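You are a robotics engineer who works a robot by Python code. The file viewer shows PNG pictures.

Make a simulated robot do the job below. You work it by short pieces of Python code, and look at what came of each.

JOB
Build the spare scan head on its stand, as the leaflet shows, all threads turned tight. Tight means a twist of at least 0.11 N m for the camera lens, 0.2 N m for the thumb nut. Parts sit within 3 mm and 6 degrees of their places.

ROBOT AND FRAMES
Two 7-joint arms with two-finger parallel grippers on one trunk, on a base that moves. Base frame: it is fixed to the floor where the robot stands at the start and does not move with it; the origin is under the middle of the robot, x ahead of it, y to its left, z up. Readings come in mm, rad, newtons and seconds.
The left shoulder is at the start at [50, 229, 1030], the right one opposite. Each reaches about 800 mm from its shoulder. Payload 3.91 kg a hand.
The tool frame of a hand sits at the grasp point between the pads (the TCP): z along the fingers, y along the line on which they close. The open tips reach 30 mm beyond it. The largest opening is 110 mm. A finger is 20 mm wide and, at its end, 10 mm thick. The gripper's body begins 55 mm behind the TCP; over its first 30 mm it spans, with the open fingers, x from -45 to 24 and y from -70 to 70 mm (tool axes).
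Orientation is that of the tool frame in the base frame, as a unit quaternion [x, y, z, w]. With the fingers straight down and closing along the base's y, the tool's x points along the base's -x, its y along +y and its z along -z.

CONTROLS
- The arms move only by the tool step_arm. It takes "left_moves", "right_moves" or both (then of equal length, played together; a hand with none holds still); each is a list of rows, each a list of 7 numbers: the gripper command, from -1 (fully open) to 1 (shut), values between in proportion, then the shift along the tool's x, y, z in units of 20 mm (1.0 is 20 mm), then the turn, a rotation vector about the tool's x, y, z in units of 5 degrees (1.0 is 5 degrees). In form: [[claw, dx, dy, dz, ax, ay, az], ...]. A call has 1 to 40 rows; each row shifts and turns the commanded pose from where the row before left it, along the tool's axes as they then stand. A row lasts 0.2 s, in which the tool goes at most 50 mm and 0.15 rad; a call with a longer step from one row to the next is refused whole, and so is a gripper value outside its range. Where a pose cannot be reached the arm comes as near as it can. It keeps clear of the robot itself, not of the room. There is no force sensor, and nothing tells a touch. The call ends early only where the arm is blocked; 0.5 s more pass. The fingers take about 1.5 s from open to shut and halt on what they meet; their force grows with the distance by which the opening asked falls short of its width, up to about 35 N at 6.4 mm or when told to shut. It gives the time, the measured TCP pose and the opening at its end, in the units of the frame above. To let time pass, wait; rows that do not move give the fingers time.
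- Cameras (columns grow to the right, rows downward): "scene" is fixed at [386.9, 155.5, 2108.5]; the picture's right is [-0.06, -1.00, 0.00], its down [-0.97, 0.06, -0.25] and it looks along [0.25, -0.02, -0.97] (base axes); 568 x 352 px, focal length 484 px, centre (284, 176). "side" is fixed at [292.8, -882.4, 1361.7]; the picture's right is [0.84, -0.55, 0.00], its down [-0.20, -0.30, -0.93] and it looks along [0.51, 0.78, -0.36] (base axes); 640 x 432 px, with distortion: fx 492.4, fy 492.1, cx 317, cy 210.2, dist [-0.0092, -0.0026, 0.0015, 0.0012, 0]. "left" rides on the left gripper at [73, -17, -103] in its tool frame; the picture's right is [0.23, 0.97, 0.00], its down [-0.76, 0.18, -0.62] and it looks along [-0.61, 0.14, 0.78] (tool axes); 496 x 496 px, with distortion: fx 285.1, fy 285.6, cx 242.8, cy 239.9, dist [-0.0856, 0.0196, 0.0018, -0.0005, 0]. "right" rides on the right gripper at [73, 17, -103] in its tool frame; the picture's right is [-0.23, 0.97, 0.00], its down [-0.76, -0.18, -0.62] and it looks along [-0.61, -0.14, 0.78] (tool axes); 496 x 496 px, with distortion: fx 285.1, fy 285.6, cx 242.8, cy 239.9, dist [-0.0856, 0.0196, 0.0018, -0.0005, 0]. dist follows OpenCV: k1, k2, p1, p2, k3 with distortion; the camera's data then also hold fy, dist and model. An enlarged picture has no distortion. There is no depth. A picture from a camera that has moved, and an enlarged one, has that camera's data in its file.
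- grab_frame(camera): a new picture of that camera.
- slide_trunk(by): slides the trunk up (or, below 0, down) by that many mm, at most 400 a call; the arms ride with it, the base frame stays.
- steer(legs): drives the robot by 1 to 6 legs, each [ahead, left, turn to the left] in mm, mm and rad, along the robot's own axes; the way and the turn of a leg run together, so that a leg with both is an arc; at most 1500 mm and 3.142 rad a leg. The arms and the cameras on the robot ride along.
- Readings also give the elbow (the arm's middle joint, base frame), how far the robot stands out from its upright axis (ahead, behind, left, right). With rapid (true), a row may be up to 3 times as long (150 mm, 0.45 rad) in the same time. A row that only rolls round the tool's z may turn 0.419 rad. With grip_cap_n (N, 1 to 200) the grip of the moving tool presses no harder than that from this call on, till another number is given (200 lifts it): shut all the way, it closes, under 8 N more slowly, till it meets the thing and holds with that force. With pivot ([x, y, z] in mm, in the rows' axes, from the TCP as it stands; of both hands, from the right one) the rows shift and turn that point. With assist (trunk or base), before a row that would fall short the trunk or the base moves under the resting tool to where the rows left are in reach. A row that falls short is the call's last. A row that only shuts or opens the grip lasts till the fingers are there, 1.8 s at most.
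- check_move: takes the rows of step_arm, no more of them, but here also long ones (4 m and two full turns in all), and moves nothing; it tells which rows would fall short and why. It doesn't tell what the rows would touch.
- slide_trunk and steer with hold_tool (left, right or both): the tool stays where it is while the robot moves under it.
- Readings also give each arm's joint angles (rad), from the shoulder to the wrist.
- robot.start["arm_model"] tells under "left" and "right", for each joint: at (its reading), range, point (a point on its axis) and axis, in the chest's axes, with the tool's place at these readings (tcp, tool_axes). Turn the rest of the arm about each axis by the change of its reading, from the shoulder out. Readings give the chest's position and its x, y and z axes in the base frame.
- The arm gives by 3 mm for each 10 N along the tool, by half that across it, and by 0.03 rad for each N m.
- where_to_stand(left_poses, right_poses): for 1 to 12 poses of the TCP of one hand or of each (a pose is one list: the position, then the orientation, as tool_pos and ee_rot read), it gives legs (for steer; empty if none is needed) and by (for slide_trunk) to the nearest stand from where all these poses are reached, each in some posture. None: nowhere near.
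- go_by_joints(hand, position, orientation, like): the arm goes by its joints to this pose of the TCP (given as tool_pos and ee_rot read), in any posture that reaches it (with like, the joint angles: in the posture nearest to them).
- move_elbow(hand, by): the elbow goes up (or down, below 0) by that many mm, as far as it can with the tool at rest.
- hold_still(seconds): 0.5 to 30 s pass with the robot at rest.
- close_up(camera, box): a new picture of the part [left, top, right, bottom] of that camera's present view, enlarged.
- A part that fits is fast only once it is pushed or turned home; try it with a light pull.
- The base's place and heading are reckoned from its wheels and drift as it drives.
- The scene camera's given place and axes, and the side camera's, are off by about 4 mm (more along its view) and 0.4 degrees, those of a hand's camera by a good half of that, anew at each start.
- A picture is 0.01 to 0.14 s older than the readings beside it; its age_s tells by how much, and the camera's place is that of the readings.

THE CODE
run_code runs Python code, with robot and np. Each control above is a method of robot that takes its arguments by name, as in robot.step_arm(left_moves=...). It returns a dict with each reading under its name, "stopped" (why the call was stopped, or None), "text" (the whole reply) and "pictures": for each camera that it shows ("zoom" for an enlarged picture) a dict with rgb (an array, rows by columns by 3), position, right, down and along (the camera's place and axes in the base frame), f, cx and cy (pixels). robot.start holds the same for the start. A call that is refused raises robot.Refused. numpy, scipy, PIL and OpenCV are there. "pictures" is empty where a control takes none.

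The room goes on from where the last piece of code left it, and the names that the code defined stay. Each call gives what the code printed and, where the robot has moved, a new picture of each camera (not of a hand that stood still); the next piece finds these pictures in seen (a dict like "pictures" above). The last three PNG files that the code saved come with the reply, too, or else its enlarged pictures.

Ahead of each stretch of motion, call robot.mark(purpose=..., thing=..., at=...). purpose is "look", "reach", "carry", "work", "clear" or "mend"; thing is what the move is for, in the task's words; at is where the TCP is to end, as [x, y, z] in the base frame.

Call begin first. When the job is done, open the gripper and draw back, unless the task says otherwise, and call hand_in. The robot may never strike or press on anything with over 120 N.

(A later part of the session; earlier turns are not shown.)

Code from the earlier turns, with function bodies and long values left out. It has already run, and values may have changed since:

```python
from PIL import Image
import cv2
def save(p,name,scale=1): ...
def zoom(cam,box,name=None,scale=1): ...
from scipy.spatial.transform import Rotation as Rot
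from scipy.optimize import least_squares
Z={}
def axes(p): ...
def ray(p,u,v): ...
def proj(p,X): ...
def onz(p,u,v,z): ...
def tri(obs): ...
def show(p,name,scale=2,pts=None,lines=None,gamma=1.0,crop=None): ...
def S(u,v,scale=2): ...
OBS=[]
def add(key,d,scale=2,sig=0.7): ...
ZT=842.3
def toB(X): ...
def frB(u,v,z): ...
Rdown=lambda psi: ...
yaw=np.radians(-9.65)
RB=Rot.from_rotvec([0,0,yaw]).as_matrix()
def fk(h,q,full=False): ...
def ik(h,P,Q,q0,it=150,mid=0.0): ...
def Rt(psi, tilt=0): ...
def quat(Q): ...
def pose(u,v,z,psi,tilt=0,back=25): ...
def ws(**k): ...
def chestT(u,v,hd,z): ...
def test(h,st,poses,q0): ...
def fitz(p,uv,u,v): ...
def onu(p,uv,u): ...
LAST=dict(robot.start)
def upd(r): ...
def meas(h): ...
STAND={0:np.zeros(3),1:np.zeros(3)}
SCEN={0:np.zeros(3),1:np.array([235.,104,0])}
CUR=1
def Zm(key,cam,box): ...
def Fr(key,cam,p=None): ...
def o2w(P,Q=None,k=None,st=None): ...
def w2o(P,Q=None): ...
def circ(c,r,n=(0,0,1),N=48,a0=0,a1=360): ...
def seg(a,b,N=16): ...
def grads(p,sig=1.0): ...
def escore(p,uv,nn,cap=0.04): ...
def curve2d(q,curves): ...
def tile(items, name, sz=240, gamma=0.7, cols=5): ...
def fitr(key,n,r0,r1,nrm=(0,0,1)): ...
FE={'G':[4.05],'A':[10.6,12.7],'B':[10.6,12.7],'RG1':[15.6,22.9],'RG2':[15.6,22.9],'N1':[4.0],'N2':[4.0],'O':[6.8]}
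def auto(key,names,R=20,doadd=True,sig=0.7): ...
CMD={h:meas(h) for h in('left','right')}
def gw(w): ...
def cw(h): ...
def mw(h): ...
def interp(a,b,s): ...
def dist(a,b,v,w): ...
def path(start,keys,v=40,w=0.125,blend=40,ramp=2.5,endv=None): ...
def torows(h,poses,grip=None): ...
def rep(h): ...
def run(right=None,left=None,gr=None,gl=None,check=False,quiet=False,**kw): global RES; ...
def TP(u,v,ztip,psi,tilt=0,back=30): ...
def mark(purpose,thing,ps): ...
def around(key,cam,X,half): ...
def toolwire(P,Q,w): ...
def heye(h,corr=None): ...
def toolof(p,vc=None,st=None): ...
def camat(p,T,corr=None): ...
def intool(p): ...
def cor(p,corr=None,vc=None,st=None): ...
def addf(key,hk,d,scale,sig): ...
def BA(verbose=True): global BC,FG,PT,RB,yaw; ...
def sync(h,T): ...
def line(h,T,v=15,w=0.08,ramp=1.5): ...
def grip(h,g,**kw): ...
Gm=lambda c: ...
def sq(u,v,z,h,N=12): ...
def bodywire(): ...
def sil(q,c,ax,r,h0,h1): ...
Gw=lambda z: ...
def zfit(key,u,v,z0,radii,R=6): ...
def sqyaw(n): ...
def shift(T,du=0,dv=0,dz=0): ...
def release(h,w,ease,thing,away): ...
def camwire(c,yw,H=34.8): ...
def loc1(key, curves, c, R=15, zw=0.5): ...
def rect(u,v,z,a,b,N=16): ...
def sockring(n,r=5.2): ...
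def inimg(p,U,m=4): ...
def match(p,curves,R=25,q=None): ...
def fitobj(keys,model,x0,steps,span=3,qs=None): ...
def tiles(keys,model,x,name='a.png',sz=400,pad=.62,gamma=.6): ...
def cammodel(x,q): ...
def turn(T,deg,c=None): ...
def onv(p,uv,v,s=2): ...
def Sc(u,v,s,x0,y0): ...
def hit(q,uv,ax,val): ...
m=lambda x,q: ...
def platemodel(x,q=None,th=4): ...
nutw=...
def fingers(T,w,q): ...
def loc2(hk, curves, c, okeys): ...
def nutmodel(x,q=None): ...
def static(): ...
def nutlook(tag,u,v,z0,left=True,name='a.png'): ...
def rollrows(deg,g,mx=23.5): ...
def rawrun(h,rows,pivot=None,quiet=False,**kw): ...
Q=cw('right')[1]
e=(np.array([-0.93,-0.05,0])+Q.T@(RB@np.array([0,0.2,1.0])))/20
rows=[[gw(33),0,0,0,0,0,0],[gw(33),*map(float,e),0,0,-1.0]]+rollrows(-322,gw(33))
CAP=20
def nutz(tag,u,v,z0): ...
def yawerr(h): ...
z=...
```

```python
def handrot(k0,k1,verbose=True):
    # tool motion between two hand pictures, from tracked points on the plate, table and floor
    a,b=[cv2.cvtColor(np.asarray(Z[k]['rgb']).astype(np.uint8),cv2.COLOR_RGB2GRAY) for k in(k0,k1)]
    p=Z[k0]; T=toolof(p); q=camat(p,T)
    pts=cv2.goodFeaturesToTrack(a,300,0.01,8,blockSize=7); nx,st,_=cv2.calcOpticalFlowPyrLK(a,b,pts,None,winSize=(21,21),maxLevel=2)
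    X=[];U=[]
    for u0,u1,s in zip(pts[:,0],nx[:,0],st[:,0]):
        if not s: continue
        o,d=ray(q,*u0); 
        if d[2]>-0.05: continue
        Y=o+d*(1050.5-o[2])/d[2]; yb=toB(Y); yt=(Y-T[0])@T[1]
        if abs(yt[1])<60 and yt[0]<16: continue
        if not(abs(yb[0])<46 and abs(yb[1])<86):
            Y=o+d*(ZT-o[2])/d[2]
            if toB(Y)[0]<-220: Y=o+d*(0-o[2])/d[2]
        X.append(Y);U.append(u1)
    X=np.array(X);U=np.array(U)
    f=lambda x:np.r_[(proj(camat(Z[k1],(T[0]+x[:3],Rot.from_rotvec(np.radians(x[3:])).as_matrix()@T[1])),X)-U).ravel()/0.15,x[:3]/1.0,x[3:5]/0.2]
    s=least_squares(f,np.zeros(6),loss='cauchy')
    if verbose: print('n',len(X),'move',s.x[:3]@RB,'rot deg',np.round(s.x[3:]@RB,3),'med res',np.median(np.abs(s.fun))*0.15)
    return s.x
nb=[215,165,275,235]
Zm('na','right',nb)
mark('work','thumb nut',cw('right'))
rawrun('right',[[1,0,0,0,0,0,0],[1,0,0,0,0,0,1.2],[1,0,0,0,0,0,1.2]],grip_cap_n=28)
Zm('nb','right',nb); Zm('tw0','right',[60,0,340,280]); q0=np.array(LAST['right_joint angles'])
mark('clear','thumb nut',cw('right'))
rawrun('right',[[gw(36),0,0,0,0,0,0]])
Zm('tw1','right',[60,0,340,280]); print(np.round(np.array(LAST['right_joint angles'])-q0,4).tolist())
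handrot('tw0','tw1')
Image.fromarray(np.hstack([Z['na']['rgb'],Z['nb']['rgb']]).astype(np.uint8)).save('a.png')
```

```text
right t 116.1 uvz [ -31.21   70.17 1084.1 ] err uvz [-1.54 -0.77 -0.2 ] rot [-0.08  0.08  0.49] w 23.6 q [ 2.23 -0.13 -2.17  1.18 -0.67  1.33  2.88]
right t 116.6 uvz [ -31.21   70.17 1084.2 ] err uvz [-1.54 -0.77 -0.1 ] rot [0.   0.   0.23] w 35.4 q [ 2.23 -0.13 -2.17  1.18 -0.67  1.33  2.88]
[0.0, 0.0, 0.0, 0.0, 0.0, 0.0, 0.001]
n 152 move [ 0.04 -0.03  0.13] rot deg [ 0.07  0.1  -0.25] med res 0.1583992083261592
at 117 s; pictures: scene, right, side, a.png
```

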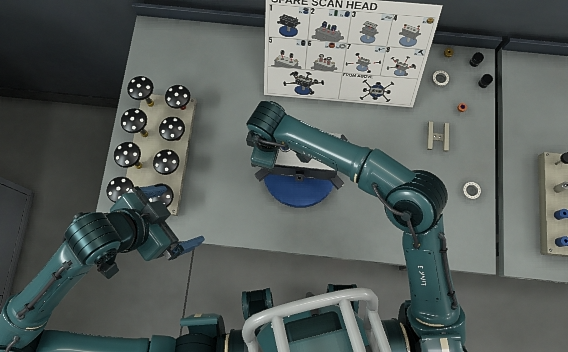

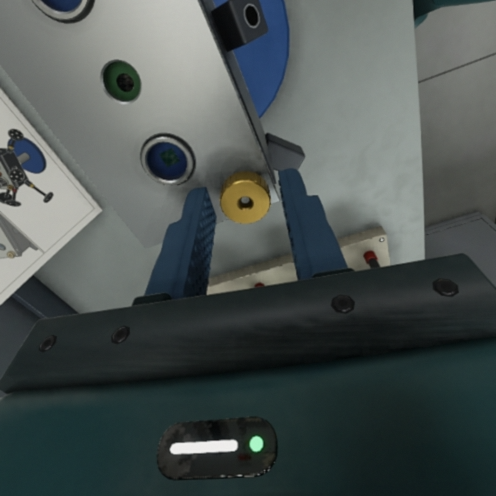

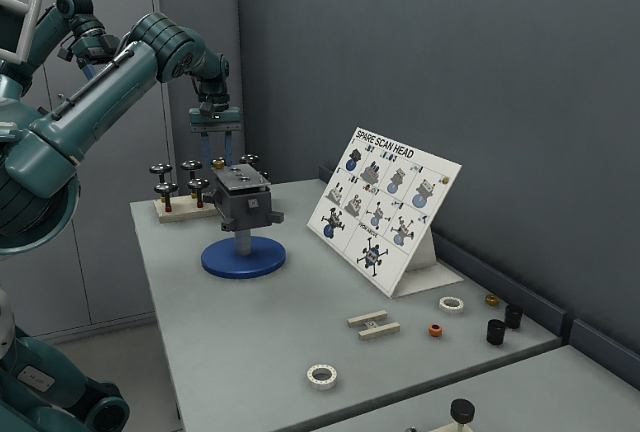

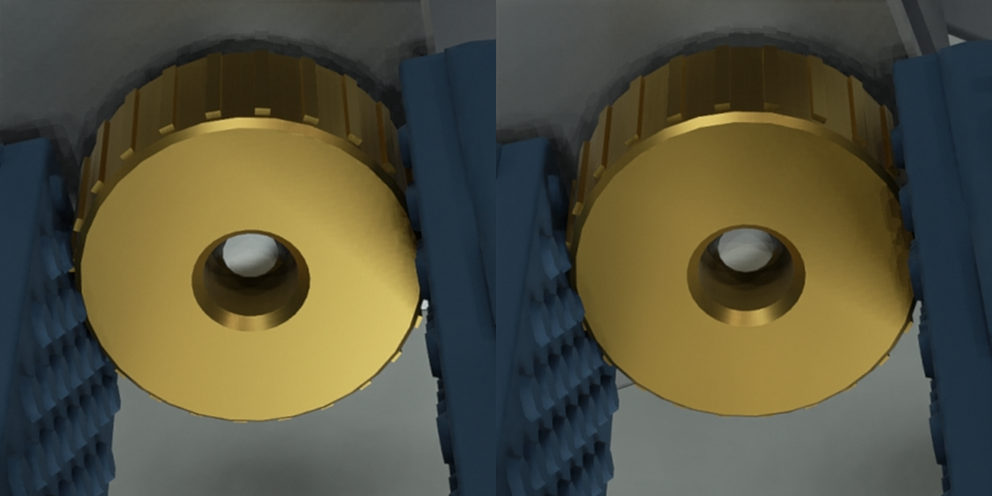

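```python
mark('work','thumb nut',cw('right'))
rawrun('right',[[gw(36),0,0,0.7/20,0,0,-2]]+rollrows(-50,gw(36))+[[1,0,0,0,0,0,0]],grip_cap_n=200,quiet=True)
Zm('na','right',nb); around('da','side',frB(-30,70,1058),36)
rawrun('right',rollrows(52.5,1,12))
Zm('nb','right',nb); Zm('tw0','right',[60,0,340,280]); around('db_','side',frB(-30,70,1058),36)
mark('clear','thumb nut',cw('right'))
rawrun('right',[[gw(36),0,0,0,0,0,0]])
Zm('tw1','right',[60,0,340,280]); handrot('tw0','tw1')
Image.fromarray(np.hstack([Z['na']['rgb'],Z['nb']['rgb']]).astype(np.uint8)).save('a.png')
print(nutz('30',-30,70.5,1065))
```

```text
right t 120.5 uvz [ -31.04   69.79 1083.  ] err uvz [-1.37 -1.14 -0.6 ] rot [0.   0.   0.41] w 23.8 q [ 2.22 -0.12 -2.15  1.18 -0.7   1.34  2.76]
right t 122.0 uvz [ -31.26   69.24 1084.  ] err uvz [-1.58 -1.69  0.4 ] rot [0.   0.   0.41] w 35.6 q [ 2.22 -0.12 -2.15  1.18 -0.7   1.35  2.76]
n 117 move [ 0.25 -0.31  0.33] rot deg [-0.06 -0.03  0.01] med res 0.18229359471905582
(array([ -30.  , 1065.11]), np.float64(0.5061958499340662))
at 122 s; pictures: scene, right, side, a.png
```

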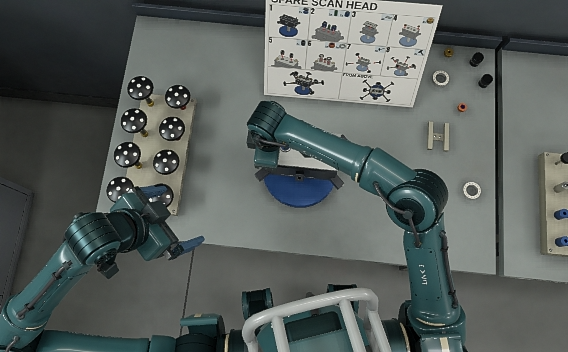

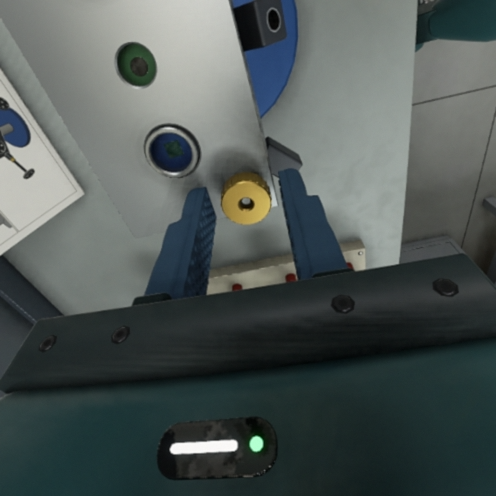

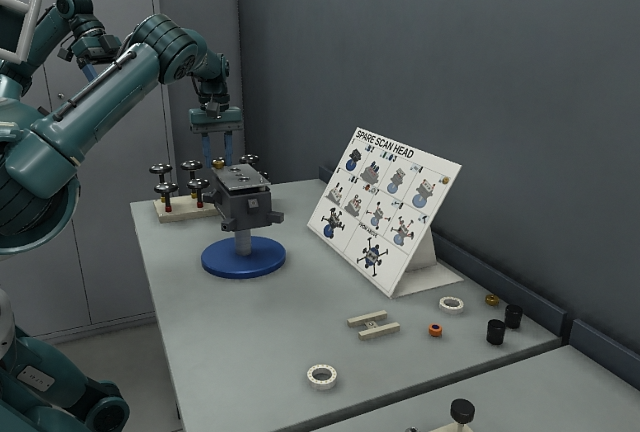

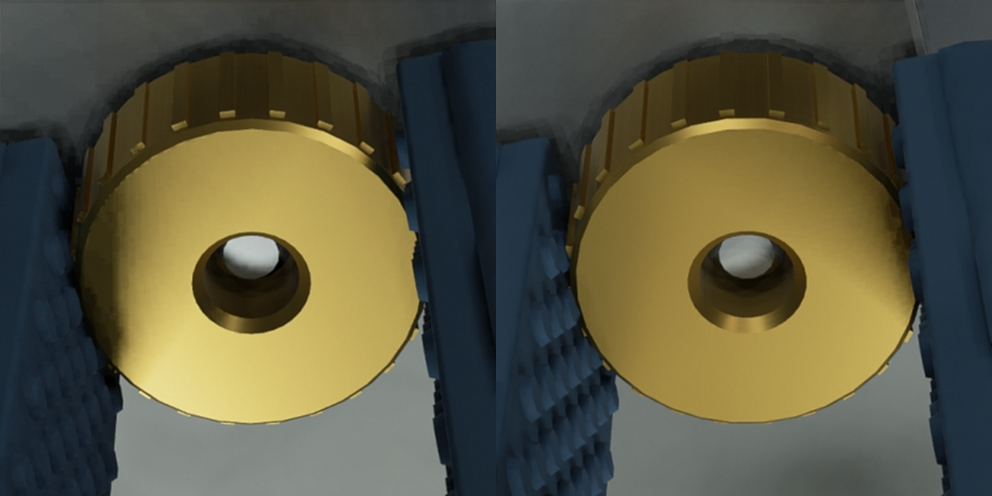

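```python
mark('work','thumb nut',cw('right'))
rawrun('right',[[1,0,0,0,0,0,0]],quiet=True); Zm('na','right',nb)
rawrun('right',[[1,0,0,0,0,0,1.0],[1,0,0,0,0,0,1.0]]); Zm('nb','right',nb)
def unwrap(key,r=12.9,dz=-1.6,span=60):
    p=Z[key]; q=intool(p); x,s=fitobj([key],lambda x,q:[circ([x[0],x[1],19.0],4.1),circ([x[0],x[1],19.0],12.0)],[0,0],[.4,.4],qs={key:q})
    a=np.radians(np.arange(-span,span,0.1)); out=[]
    for z in np.arange(0.5,9,0.1):
        uv=proj(q,np.c_[x[0]+r*np.cos(a),x[1]+r*np.sin(a),19+z+0*a]); out.append(cv2.remap(np.asarray(p['rgb']).astype(np.uint8),uv[None,:,0].astype(np.float32),uv[None,:,1].astype(np.float32),cv2.INTER_LINEAR)[0])
    return np.array(out)
im=np.vstack([unwrap('na'),unwrap('nb')]); Image.fromarray(((im/255.)**.5*255).astype(np.uint8)).resize((1200,340)).save('a.png')
```

```text
right t 123.6 uvz [ -31.62   68.98 1083.9 ] err uvz [-1.94 -1.95  0.3 ] rot [0.08 0.08 0.67] w 23.7 q [ 2.24 -0.13 -2.18  1.18 -0.67  1.33  2.92]
at 124 s; pictures: scene, right, side, a.png
```

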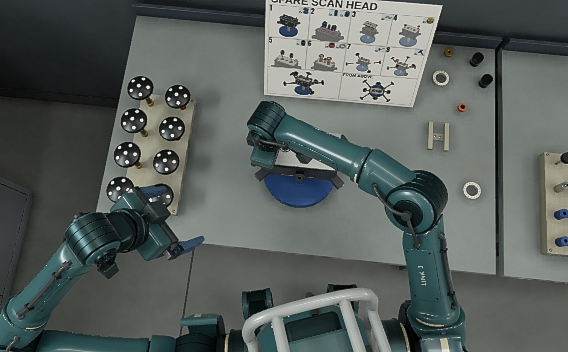

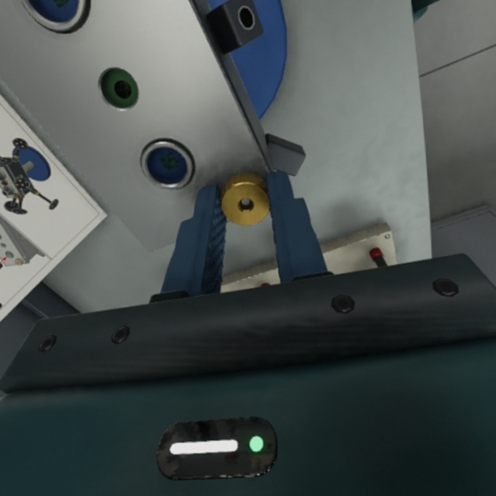

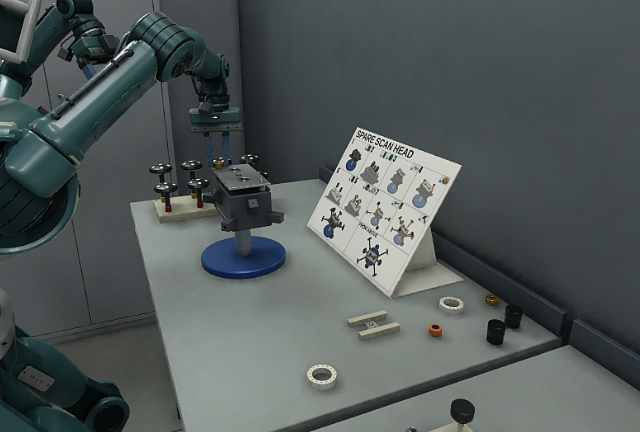

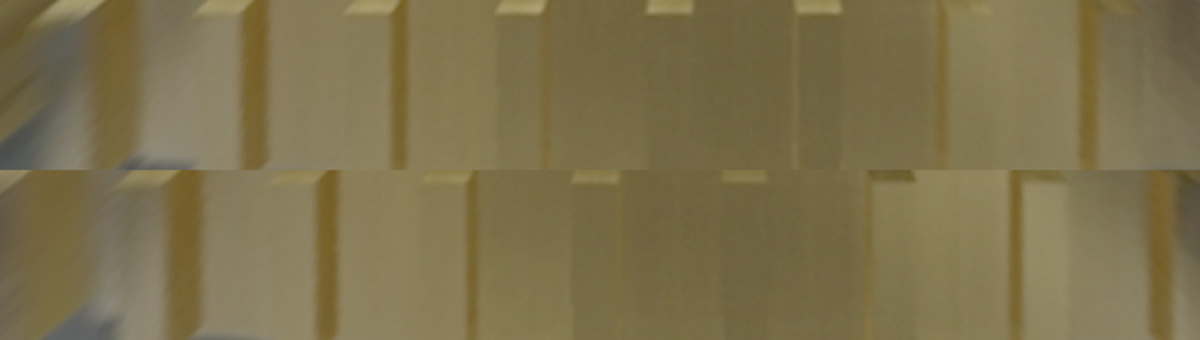

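```python
for n in['N2','L1','L2','RG1','RG2','O']: print(n,toB(PT[n]))
PS=[('via',pose(100,-400,1000,0)),('N2',pose(397,-393,850,0,25)),('sR',pose(30,-70,1060,0,25)),('sR',pose(30,-70,1060,0,0)),('L2',pose(312,-494,865,-10,0)),('lensL',pose(0,40,1070,0)),('L1',pose(376,-469,865,-10,20)),('lensR',pose(0,-40,1070,0,20)),('O',pose(230,-433,850,-45)),('RG2',pose(314,-372,850,-45)),('RG1',pose(-6,-462,850,-45))]
for st in [(-425,-200,35,1150),(-425,-215,42,1150)]:
    print(st); test('right',st,PS,[1.8,0.9,-2.0,1.5,-1.4,1.3,-2.4])
print(ws(right_poses=[p for n,p in PS]))
print(toB(o2w(np.array(LAST['chest position']))))
show(Fr('_s','scene'),'a.png',2,crop=(150,230,480,352))
```

```text
N2 [ 398.24 -392.97  856.04]
L1 [ 377.62 -469.25  879.4 ]
L2 [ 313.52 -494.35  879.25]
RG1 [  -5.22 -462.54  853.06]
RG2 [ 315.17 -372.16  853.01]
O [ 231.03 -433.39  857.36]
(-425, -200, 35, 1150)
via      [ 2.21  1.7  -1.94  2.01 -1.53  1.85 -2.2 ] 0.0 0.0 elbow [ -86.3  -620.49 1130.75]
N2       [ 1.65  1.04 -2.2   0.87 -1.37  0.78 -2.67] 0.0 0.0 elbow [  36.47 -472.34 1151.7 ]
sR       [ 2.27  0.55 -2.01  2.   -1.46  1.46 -1.2 ] 0.0 0.0 elbow [   7.14 -355.56 1320.18]
sR       [ 2.16  0.64 -1.94  1.74 -1.12  1.5  -1.53] 0.0 0.0 elbow [  25.5  -370.43 1287.69]
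L2       [ 1.72  1.15 -2.25  0.72 -1.11  1.27 -2.87] 0.2 0.0 elbow [  21.91 -503.8  1159.1 ]
lensL    [ 2.13  0.26 -1.96  1.41 -1.    1.46 -1.52] 0.0 0.0 elbow [  -3.04 -259.97 1306.1 ]
L1       [ 1.79  1.13 -2.36  0.86 -1.26  0.88 -2.66] 0.0 0.0 elbow [  23.49 -499.99 1167.33]
lensR    [ 2.34  0.42 -2.05  1.91 -1.27  1.39 -1.23] 0.2 0.0 elbow [ -14.02 -325.48 1345.96]
O        [ 2.14  1.34 -2.57  1.38 -1.35  1.17 -1.81] 0.1 0.0 elbow [ -17.68 -559.92 1179.14]
RG2      [ 1.79  0.93 -2.49  0.84 -0.93  1.15 -2.03] 0.2 0.0 elbow [  44.59 -444.7  1177.38]
RG1      [ 2.15  2.3  -2.2   2.32 -1.96  1.7  -1.63] 0.0 0.0 elbow [-241.   -647.23 1035.03]
(-425, -215, 42, 1150)
via      [ 2.23  1.88 -1.85  2.08 -1.57  1.97 -2.19] 0.0 0.0 elbow [ -76.16 -613.77 1097.99]
N2       [ 1.82  1.22 -2.39  1.02 -1.41  0.74 -2.59] 0.0 0.0 elbow [  46.02 -484.01 1165.23]
sR       [ 2.35  0.64 -2.11  2.06 -1.44  1.46 -1.15] 0.0 0.0 elbow [  21.27 -350.39 1326.08]
sR       [ 2.25  0.75 -2.04  1.82 -1.1   1.48 -1.48] 0.0 0.0 elbow [  40.69 -370.02 1292.69]
L2       [ 2.    1.34 -2.52  0.88 -1.14  1.24 -2.81] 0.0 0.0 elbow [  26.06 -519.53 1169.42]
lensL    [ 2.22  0.36 -2.08  1.49 -0.94  1.41 -1.49] 0.0 0.0 elbow [   7.62 -258.51 1320.65]
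L1       [ 2.01  1.33 -2.53  1.   -1.37  0.88 -2.59] 0.0 0.0 elbow [  28.07 -516.09 1171.61]
lensR    [ 2.35  0.53 -2.06  1.97 -1.3   1.45 -1.16] 0.0 0.0 elbow [  11.48 -321.04 1337.03]
O        [ 2.3   1.64 -2.52  1.47 -1.59  1.35 -1.77] 0.1 0.001 elbow [ -24.17 -579.46 1131.77]
RG2      [ 1.91  1.14 -2.51  0.99 -1.07  1.14 -1.95] 0.0 0.0 elbow [  52.8  -465.35 1181.14]
RG1      [ 2.1   2.5  -2.09  2.37 -1.99  1.74 -1.68] 0.0 0.0 elbow [-248.72 -634.07 1021.29]
([[0.0, -225.0, 0.0], [0.0, 0.0, 1.047]], -100.0, array([-664.98, -428.77]), np.float64(69.63868115019719))
[-486.39  -72.43 1149.9 ]
at 124 s; pictures: scene, side, a.png
```

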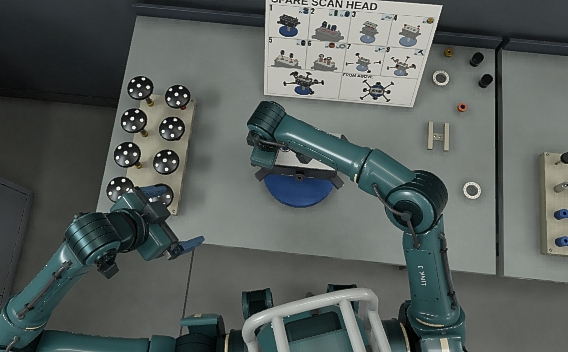

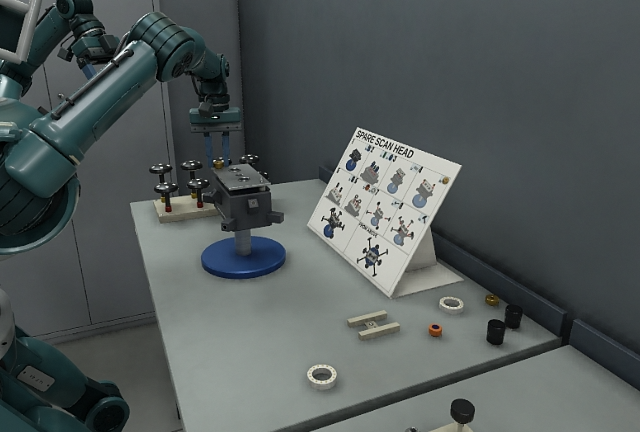

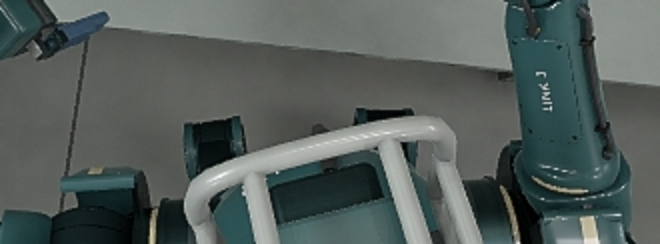

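```python
def ws(**k):
    r=robot.where_to_stand(**k); L=r.get('legs')
    if L is None: return None
    c=o2w(np.array(LAST['chest position'])); x=c[:2].copy(); ax=np.array(LAST['chest axes'])[0]; th=np.arctan2(ax[1],ax[0])+STAND[CUR][2]
    for a,b,t in L: x=x+np.array([[np.cos(th),-np.sin(th)],[np.sin(th),np.cos(th)]])@[a,b]; th+=t
    return L,r['by'],toB([x[0],x[1],0])[:2],round(float(np.degrees(th-yaw)),1)
for t in(20,25,30,35,45): print(t,ws(right_poses=[pose(397,-393,850,0,t)]))
print('L2',ws(right_poses=[pose(312,-494,865,-10,0)]))
print('RG2',ws(right_poses=[pose(314,-372,850,-45,0)]))
print('mid',ws(right_poses=[pose(280,-150,1000,-45,0)]))
print('mid',ws(right_poses=[pose(250,-250,900,-45,0)]))
Image.new('RGB',(8,8)).save('a.png')
```

```text
20 ([[0.0, -225.0, 0.0], [0.0, 0.0, 1.047]], -100.0, array([-448.36, -294.19]), 69.7)
25 ([[75.0, -75.0, 0.0], [0.0, 0.0, 0.262]], -100.0, array([-399.79, -133.67]), 24.7)
30 ([[75.0, -75.0, 0.0], [0.0, 0.0, 0.262]], -100.0, array([-399.79, -133.67]), 24.7)
35 ([[75.0, -75.0, 0.0], [0.0, 0.0, 0.262]], -100.0, array([-399.79, -133.67]), 24.7)
45 ([[75.0, -75.0, 0.0], [0.0, 0.0, 0.262]], -100.0, array([-399.79, -133.67]), 24.7)
L2 ([[0.0, -225.0, 0.0], [0.0, 0.0, 1.047]], 0.0, array([-448.36, -294.19]), 69.7)
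RG2 ([[75.0, -75.0, 0.0], [0.0, 0.0, 1.047]], -200.0, array([-399.79, -133.67]), 69.7)
mid ([[75.0, 75.0, 0.0], [0.0, 0.0, 1.047]], 0.0, array([-425.15,   14.17]), 69.7)
mid ([[75.0, -75.0, 0.0], [0.0, 0.0, 0.262]], 0.0, array([-399.79, -133.67]), 24.7)
at 124 s; pictures: scene, side, a.png
```

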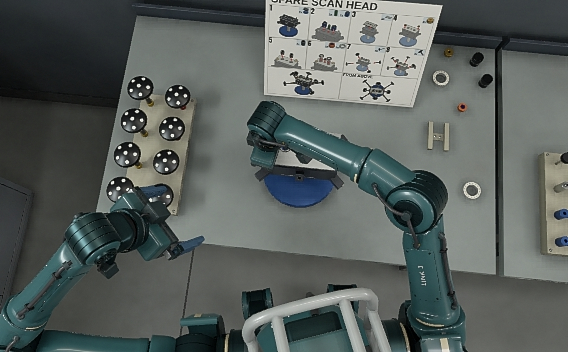

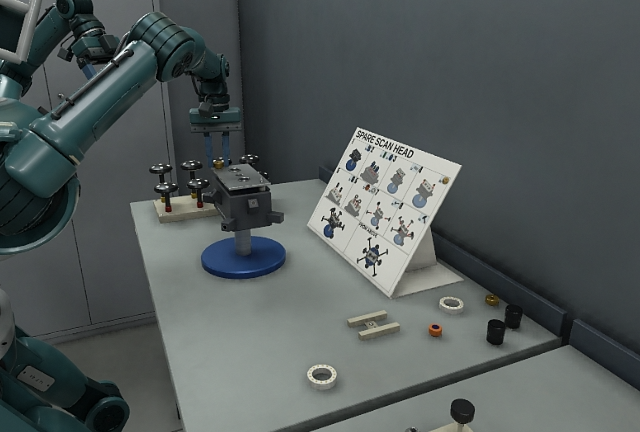

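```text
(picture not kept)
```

```python
def psiof(Q):
    x=Q[:,0]@RB; return np.degrees(np.arctan2(-x[1],-x[0]))
p0=psiof(cw('right')[1]); p0=p0-360 if p0>0 else p0; print(p0)
mark('clear','thumb nut',shift(cw('right'),dz=45))
run([cw('right')],gr=gw(42),quiet=True)
ps=path(cw('right'),[shift(cw('right'),dz=45),TP(20,-130,1105,p0+110),TP(90,-320,1060,-70),TP(130,-400,1010,-15)],v=40,w=0.28,blend=30)
mark('reach','thumb nut',ps[-1]); run(ps,rapid=True)
def drive(u,v,hd,hold=None):
    global CUR
    c=o2w(np.array(LAST['chest position'])); ax=np.array(LAST['chest axes'])[0]; th=np.arctan2(ax[1],ax[0])+STAND[CUR][2]
    t=np.radians(hd)+yaw-th; d=(frB(u,v,0)-c)[:2]; a=th+t/2; d=np.array([[np.cos(a),np.sin(a)],[-np.sin(a),np.cos(a)]])@d/np.sinc(t/2/np.pi)
    k={} if hold is None else {'hold_tool':hold}
    print('leg',d,t); r=upd(robot.steer(legs=[[float(d[0]),float(d[1]),float(t)]],**k))
    n=CUR+1; SCEN[n]=np.array([*LAST['chest position'][:2],0.]); STAND[n]=np.r_[(o2w(SCEN[n])-SCEN[n])[:2],STAND[CUR][2]]; CUR=n
    for h in CMD: CMD[h]=meas(h); rep(h)
    ax=np.array(LAST['chest axes'])[0]; print('chest',toB(o2w(np.array(LAST['chest position']))),np.degrees(np.arctan2(ax[1],ax[0])+STAND[CUR][2]-yaw))
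    return r
if not RES.get('stopped'): r=drive(-418,-178,35,'both')
```

```text
-282.4999999999999
right t 128.5 uvz [ 131.58 -399.45 1039.7 ] err uvz [ 1.58  0.55 -0.3 ] rot [0.01 0.11 0.37] w 42.0 q [ 1.88  0.87 -1.87  1.05 -1.37  1.63 -2.56]
leg [  24.57 -123.93] 0.44103358769848966
left t 132.7 uvz [-220.13  221.55 1241.2 ] err uvz [0. 0. 0.] rot [0. 0. 0.] w 109.7 q [ 2.35  1.04 -1.71  1.75  2.37 -1.57 -0.53]
right t 132.7 uvz [ 132.09 -401.9  1041.1 ] err uvz [0. 0. 0.] rot [0. 0. 0.] w 42.0 q [ 2.05  1.68 -1.74  1.88 -1.52  1.89 -2.06]
chest [-416.41 -179.04 1147.2 ] 35.02734974796205
at 133 s; pictures: scene, right, side
```

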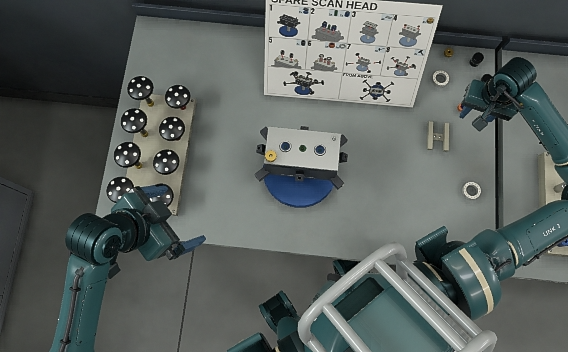

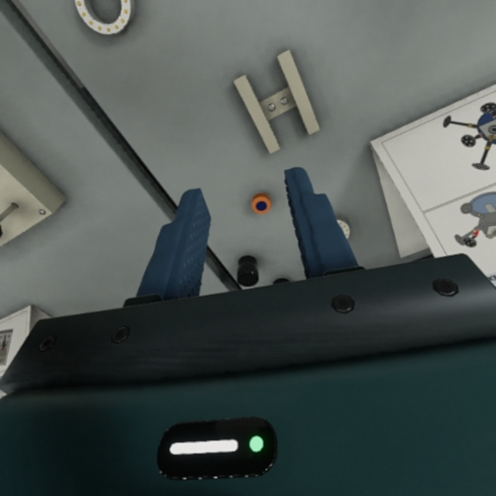

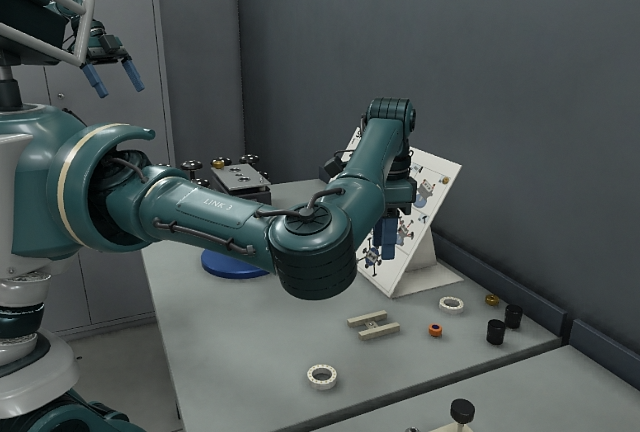

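```python
around('r31','right',PT['O'],42); around('r32','right',PT['RG1'],42); around('l31','left',frB(-30,40,1030),60); around('l32','left',PT['R3'],70)
FE['L2']=[14.1];FE['L1']=[14.1]
def autos(key,names,R=20):
    p=Z[key]; q=cor(p); out=[]
    for n in names:
        cs=[sockring(n,4.8),sockring(n,5.5)]; c=proj(q,PT[n])[0]; d,s=match(p,cs,R); U=curve2d(q,cs)[0]+d
        out.append((p,f'{key} {n} {d[0]:.1f} {d[1]:.1f} s{s:.2f}',[U],c+d,max(15,np.abs(U-c-d).max()*1.6)))
        OBS[:]=[o for o in OBS if not(o[0]==key and o[1]==n)]; OBS.append((key,n,*(c+d),0.8))
    return out
it=auto('r31',['O'],R=35)+auto('r32',['RG1'],R=35)+autos('l31',['sF','sL'],R=25)+auto('l32',['R2','R3','R4'],R=20)
tile(it,'a.png',170,cols=7)
```

```text
at 133 s; pictures: a.png
```

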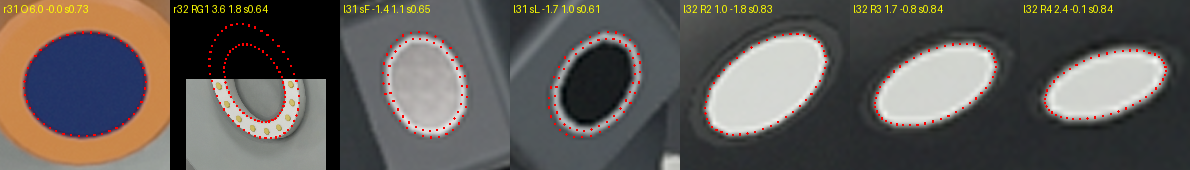

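```python
BA()
for h,k in(('right','r31'),('left','l31')): sync(h,toolof(Z[k]))
n2=toB(PT['N2']); print(n2)
def back(T,d): return (T[0]-d*T[1][:,2],T[1])
Tg=TP(n2[0]+3.5,n2[1],849.2,0,25)
ps=path(cw('right'),[back(Tg,110),back(Tg,30)],blend=50,v=34)
r=run(ps,check=True)
if 'every row is in reach' in r['text']:
    mark('reach','thumb nut',ps[-1]); run(ps)
    p=around('r33','right',PT['N2'],55); d=around('d33','side',PT['N2']+[0,0,20],36)
    T=loc1('r33',nutw(PT['N2']),PT['N2'],22); T=loc2('r33',nutw(PT['N2']),PT['N2'],['d33'])
    show(cor(p),'a.png',1,lines=nutw(PT['N2']),gamma=.7); show(cor(d),'b.png',1.2,lines=fingers(T,LAST['right_width'],cor(d))+nutw(PT['N2']),gamma=.7)
```

```text
cost 38.7 184 FG [ 9.44  0.76 28.74]
scene [ 0.49  3.78 -3.52] [-0.01  0.01  0.03] 
side [-1.76 -0.35 -5.39] [ 0.25  0.16 -0.04] 
left [ 1.4   0.07 -1.11] [-0.05  0.1  -0.04] [  73.93  -15.78 -103.91]
right [-1.28 -0.25  0.29] [-0.03 -0.05 -0.02] [  73.3    15.76 -102.62]
stand 1 [-3.31 -3.26] -0.03978676424207124
stand 2 [-2.85 -2.38] -0.20853457015909646
[ 398.4  -392.78  856.24]
12 rows; every row is in reach
right t 135.4 uvz [ 379.14 -393.97  901.5 ] err uvz [ 2.6  -1.19 -2.08] rot [-0.14 -0.04  0.01] w 42.0 q [ 1.58  1.2  -1.88  1.03 -1.63  0.93 -2.62]
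loc r33 [-0.8 -1.5] 0.44 shift [0.24 0.05 0.07] tool [ 378.91 -393.85  902.29] cmd [ 376.55 -392.78  903.58]
loc2 [-0.82  0.09  0.68] 0.36 tool [ 378.1  -393.76  902.97] cmd [ 376.55 -392.78  903.58]
at 135 s; pictures: scene, right, side, a.png, b.png
```

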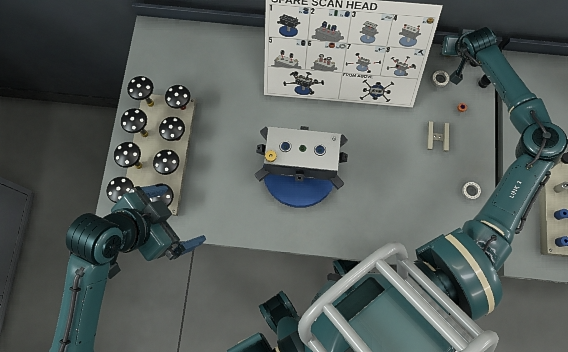

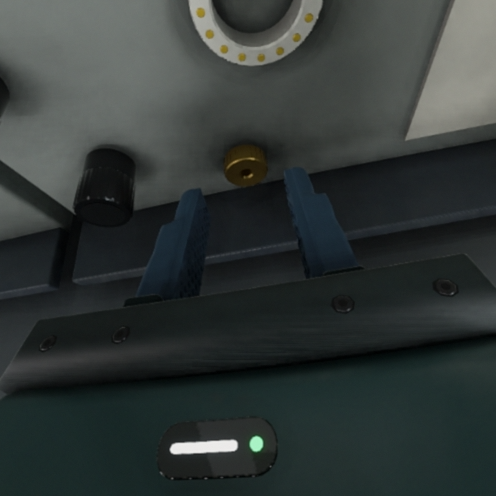

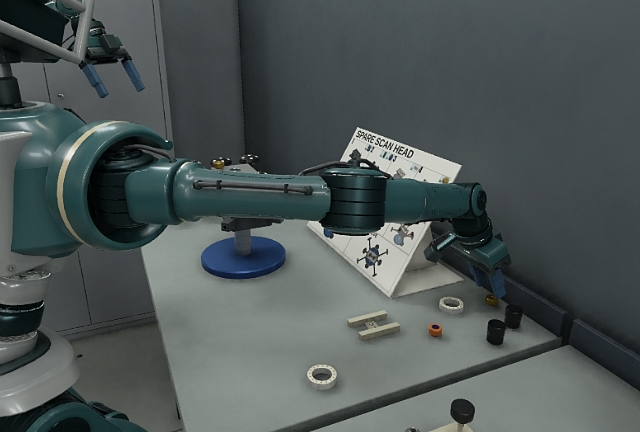

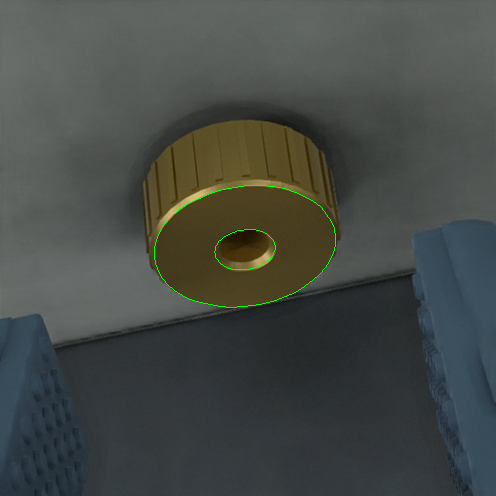

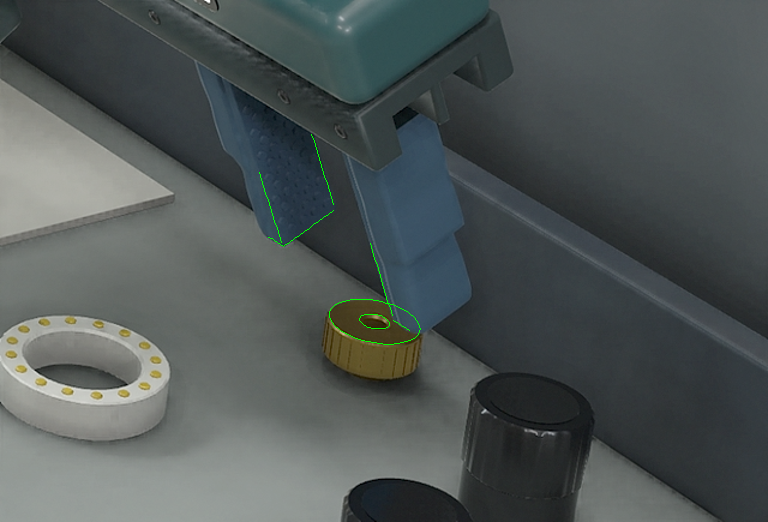

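```python
sync('right',(T[0],cw('right')[1])); mark('reach','thumb nut',Tg)
run(line('right',Tg,v=12),quiet=True); grip('right',1)
off=(PT['N2']-Tg[0])@Tg[1]   # nut top in tool frame
def hold(off,u,v,z,psi,tilt=0):
    Q=Rt(psi,tilt); return (frB(u,v,z)-Q@off,Q)
ps=path(cw('right'),[hold(off,385,-395,900,0,25),hold(off,300,-405,985,0,25),hold(off,150,-320,1090,30,25),hold(off,30,-90,1120,65,25),hold(off,30,-70,1108,68,25),hold(off,30,-70,1079,68,25)],blend=45)
r=run(ps,check=True)
def static(): return platemodel([0.1,-0.1,1050.3,0.05])[2:]+[circ(frB(0.1,s*40,1051.8),10.6) for s in(1,-1)]+[sockring('sF',5.0),sockring('sR',5.0),circ(frB(-30,70.3,1065.1),12),circ(frB(-30,70.3,1065.1),4.1)]
def nutlook(tag,u,v,z0,use='rdl',name='a.png',model=None,steps=[.5,.5,.8],pad=.9):
    model=model or nutmodel; ks=[]
    around('r'+tag,'right',frB(u,v,z0-8),90); T=loc1('r'+tag,static(),frB(u,v,1050),12,.7); ks=['r'+tag]
    if 'd' in use: around('d'+tag,'side',frB(u,v,z0-8),36); ks.append('d'+tag)
    if 's' in use: around('s'+tag,'scene',frB(u,v,z0-8),30); ks.append('s'+tag)
    if 'l' in use: around('l'+tag,'left',frB(u*.5,v*.5,z0-8),50); loc1('l'+tag,static(),frB(u,v,1050),8,1.0); ks.append('l'+tag)
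    x,s=fitobj(ks,model,[u,v,z0],steps); print('part',x,round(s,2),'in tool',(frB(*x[:3])-T[0])@T[1]); tiles(ks,model,x,name,pad=pad); return x,T
if 22<LAST['right_width']<28 and 'every row is in reach' in r['text']:
    mark('carry','thumb nut',ps[-1]); run(ps)
    c=toB(mw('right')[0]+mw('right')[1]@off); x,T=nutlook('34',*c,steps=[.8,.8,.8])
```

```text
right t 137.4 uvz [ 388.33 -391.93  876.3 ] err uvz [-0.89  0.84 -0.09] rot [-0.1  -0.15 -0.1 ] w 23.7 q [ 1.5   1.13 -1.87  0.92 -1.57  0.87 -2.67]
19 rows; every row is in reach
right t 141.6 uvz [  25.16  -77.04 1099.5 ] err uvz [-1.4   1.47  0.35] rot [-0.11  0.18 -0.04] w 23.7 q [ 2.03  0.99 -1.66  2.14 -1.43  1.33 -2.54]
loc r34 [ 1.2 -1.7] 0.49 shift [0.39 0.11 0.15] tool [  25.31  -77.45 1099.19] cmd [  26.56  -78.51 1099.15]
loc l34 [1.4 3.6] 0.46 shift [-0.96 -0.14 -1.13] tool [-220.02  221.9  1239.93] cmd [-219.21  222.24 1240.69]
part [  29.14  -68.29 1077.68] 0.26 in tool [-0.01 -0.14 23.69]
at 142 s; pictures: scene, right, side, a.png
```

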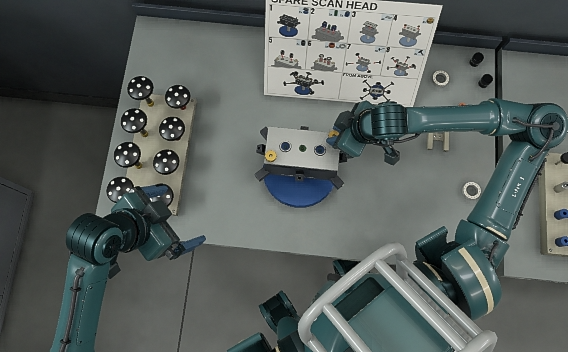

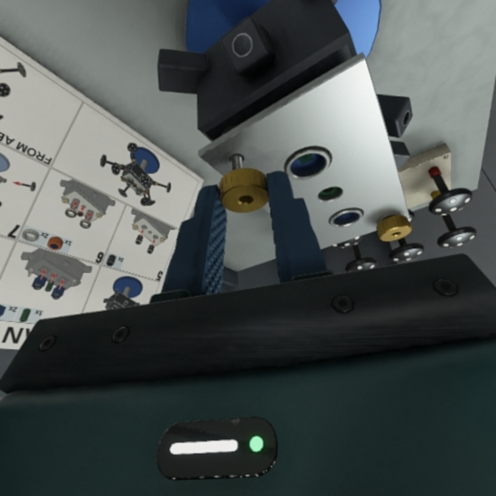

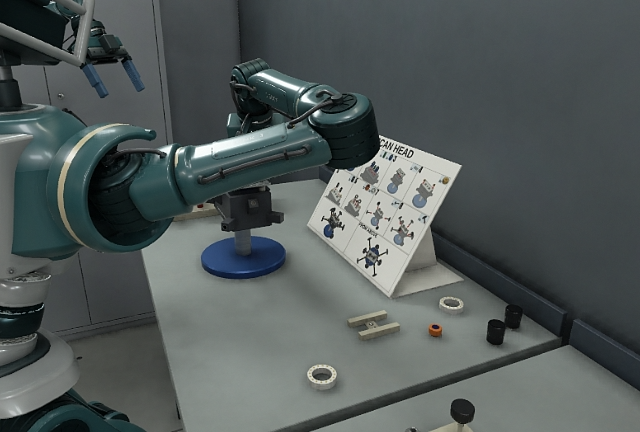

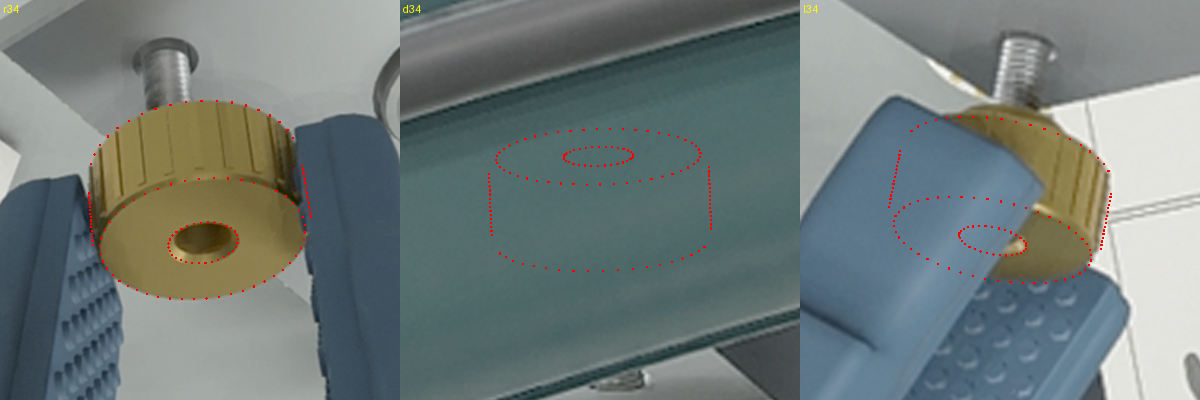

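```python
around('s34','scene',frB(30,-70,1070),30); ks=['r34','l34','s34']
x2,s=fitobj(ks,nutmodel,x,[.4,.4,.4],span=2); print(x2,s); tiles(ks,nutmodel,x2,'b.png',300,pad=.9)
if np.linalg.norm(x2-x)<0.8:
    sync('right',(T[0],cw('right')[1])); st=toB(PT['studR'])
    T1=shift(cw('right'),st[0]-x2[0],st[1]+0.2-x2[1],-1.5); T2=shift(T1,dz=-(x2[2]-1.5-1070.4)-1.2)
    mark('carry','thumb nut',T2); run(path(cw('right'),[T1,T2],v=2.5,blend=0.7,ramp=1.2))
    x,T=nutlook('35',30,-70,1070.5,'rls')
```

```text
[  29.05  -68.25 1077.67] 0.36524423487090196
right t 142.9 uvz [  26.33  -79.18 1091.6 ] err uvz [ 0.01 -0.18  0.88] rot [-0.11  0.18 -0.04] w 23.7 q [ 2.02  1.   -1.66  2.15 -1.45  1.32 -2.55]
loc r35 [ 0.8 -0.3] 0.49 shift [ 0.16 -0.05  0.02] tool [  26.69  -78.81 1091.69] cmd [  26.32  -78.99 1090.72]
loc l35 [1.5 3.6] 0.46 shift [-0.99 -0.17 -1.13] tool [-220.22  221.75 1240.14] cmd [-219.21  222.24 1240.69]
part [  30.32  -69.96 1070.35] 0.36 in tool [ 0.25 -0.07 23.39]
at 143 s; pictures: scene, right, side, b.png, a.png
```

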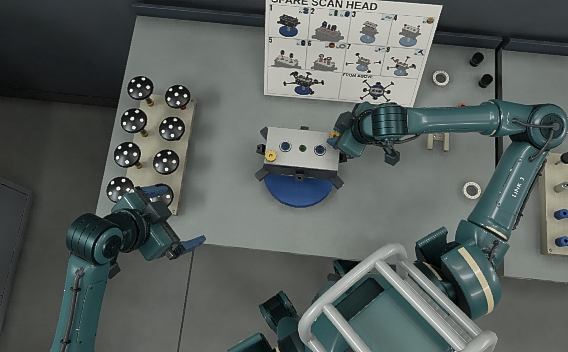

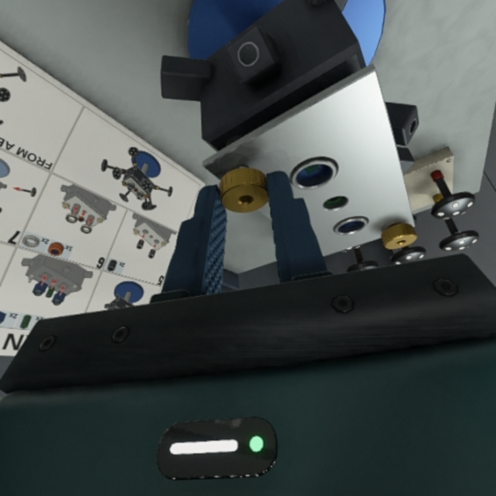

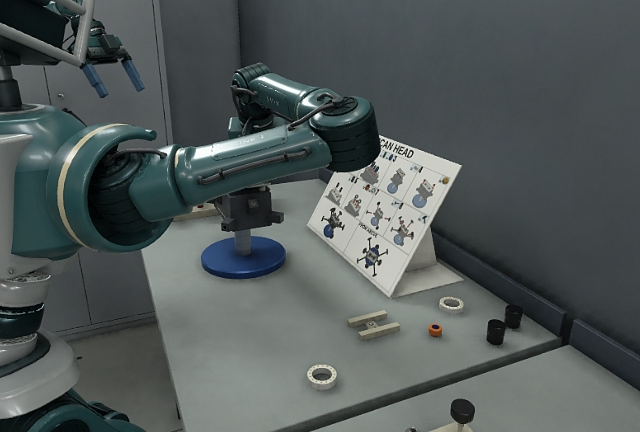

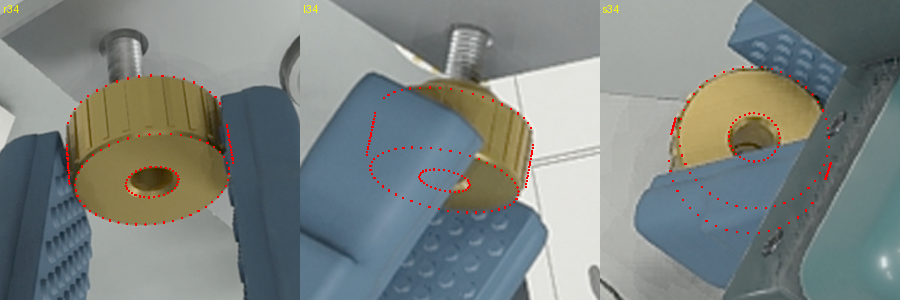

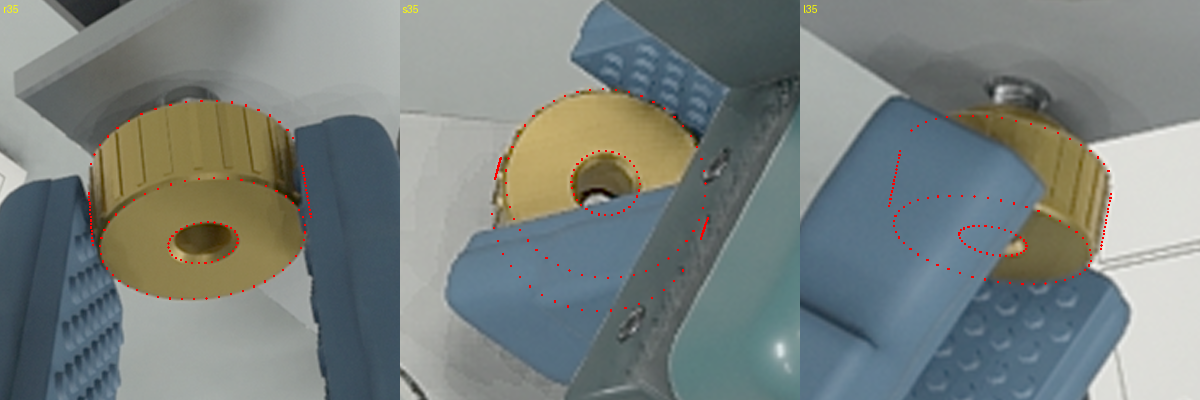

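```python
cur=cw('right'); sync('right',(T[0]+[0,0,-0.6],cur[1]))
Tv=TP(30.15,-69.9,1057.0,75); mark('reach','thumb nut',Tv)
run([cw('right')],gr=gw(33),quiet=True)
ps=path(cw('right'),[Tv],v=20,w=0.11,ramp=1.5); r=run(ps,check=True)
if 'every row is in reach' in r['text']:
    run(ps); x,T=nutlook('36',30,-70,1070.4,'rld')
```

```text
6 rows; every row is in reach
right t 145.6 uvz [  30.85  -69.2  1087.6 ] err uvz [0.7 0.7 0.6] rot [0.09 0.24 0.04] w 32.8 q [ 2.    0.73 -1.7   1.82 -1.22  1.65 -2.76]
loc r36 [-0.2  0.8] 0.34 shift [-0.11 -0.12 -0.04] tool [  30.46  -69.39 1087.22] cmd [  30.15  -69.9  1087.  ]
loc l36 [1.7 3.5] 0.45 shift [-1.02 -0.24 -1.08] tool [-220.09  221.91 1240.08] cmd [-219.21  222.24 1240.69]
part [  30.34  -69.9  1070.38] 0.47 in tool [ 0.5  -0.07 16.84]
at 146 s; pictures: scene, right, side, a.png
```

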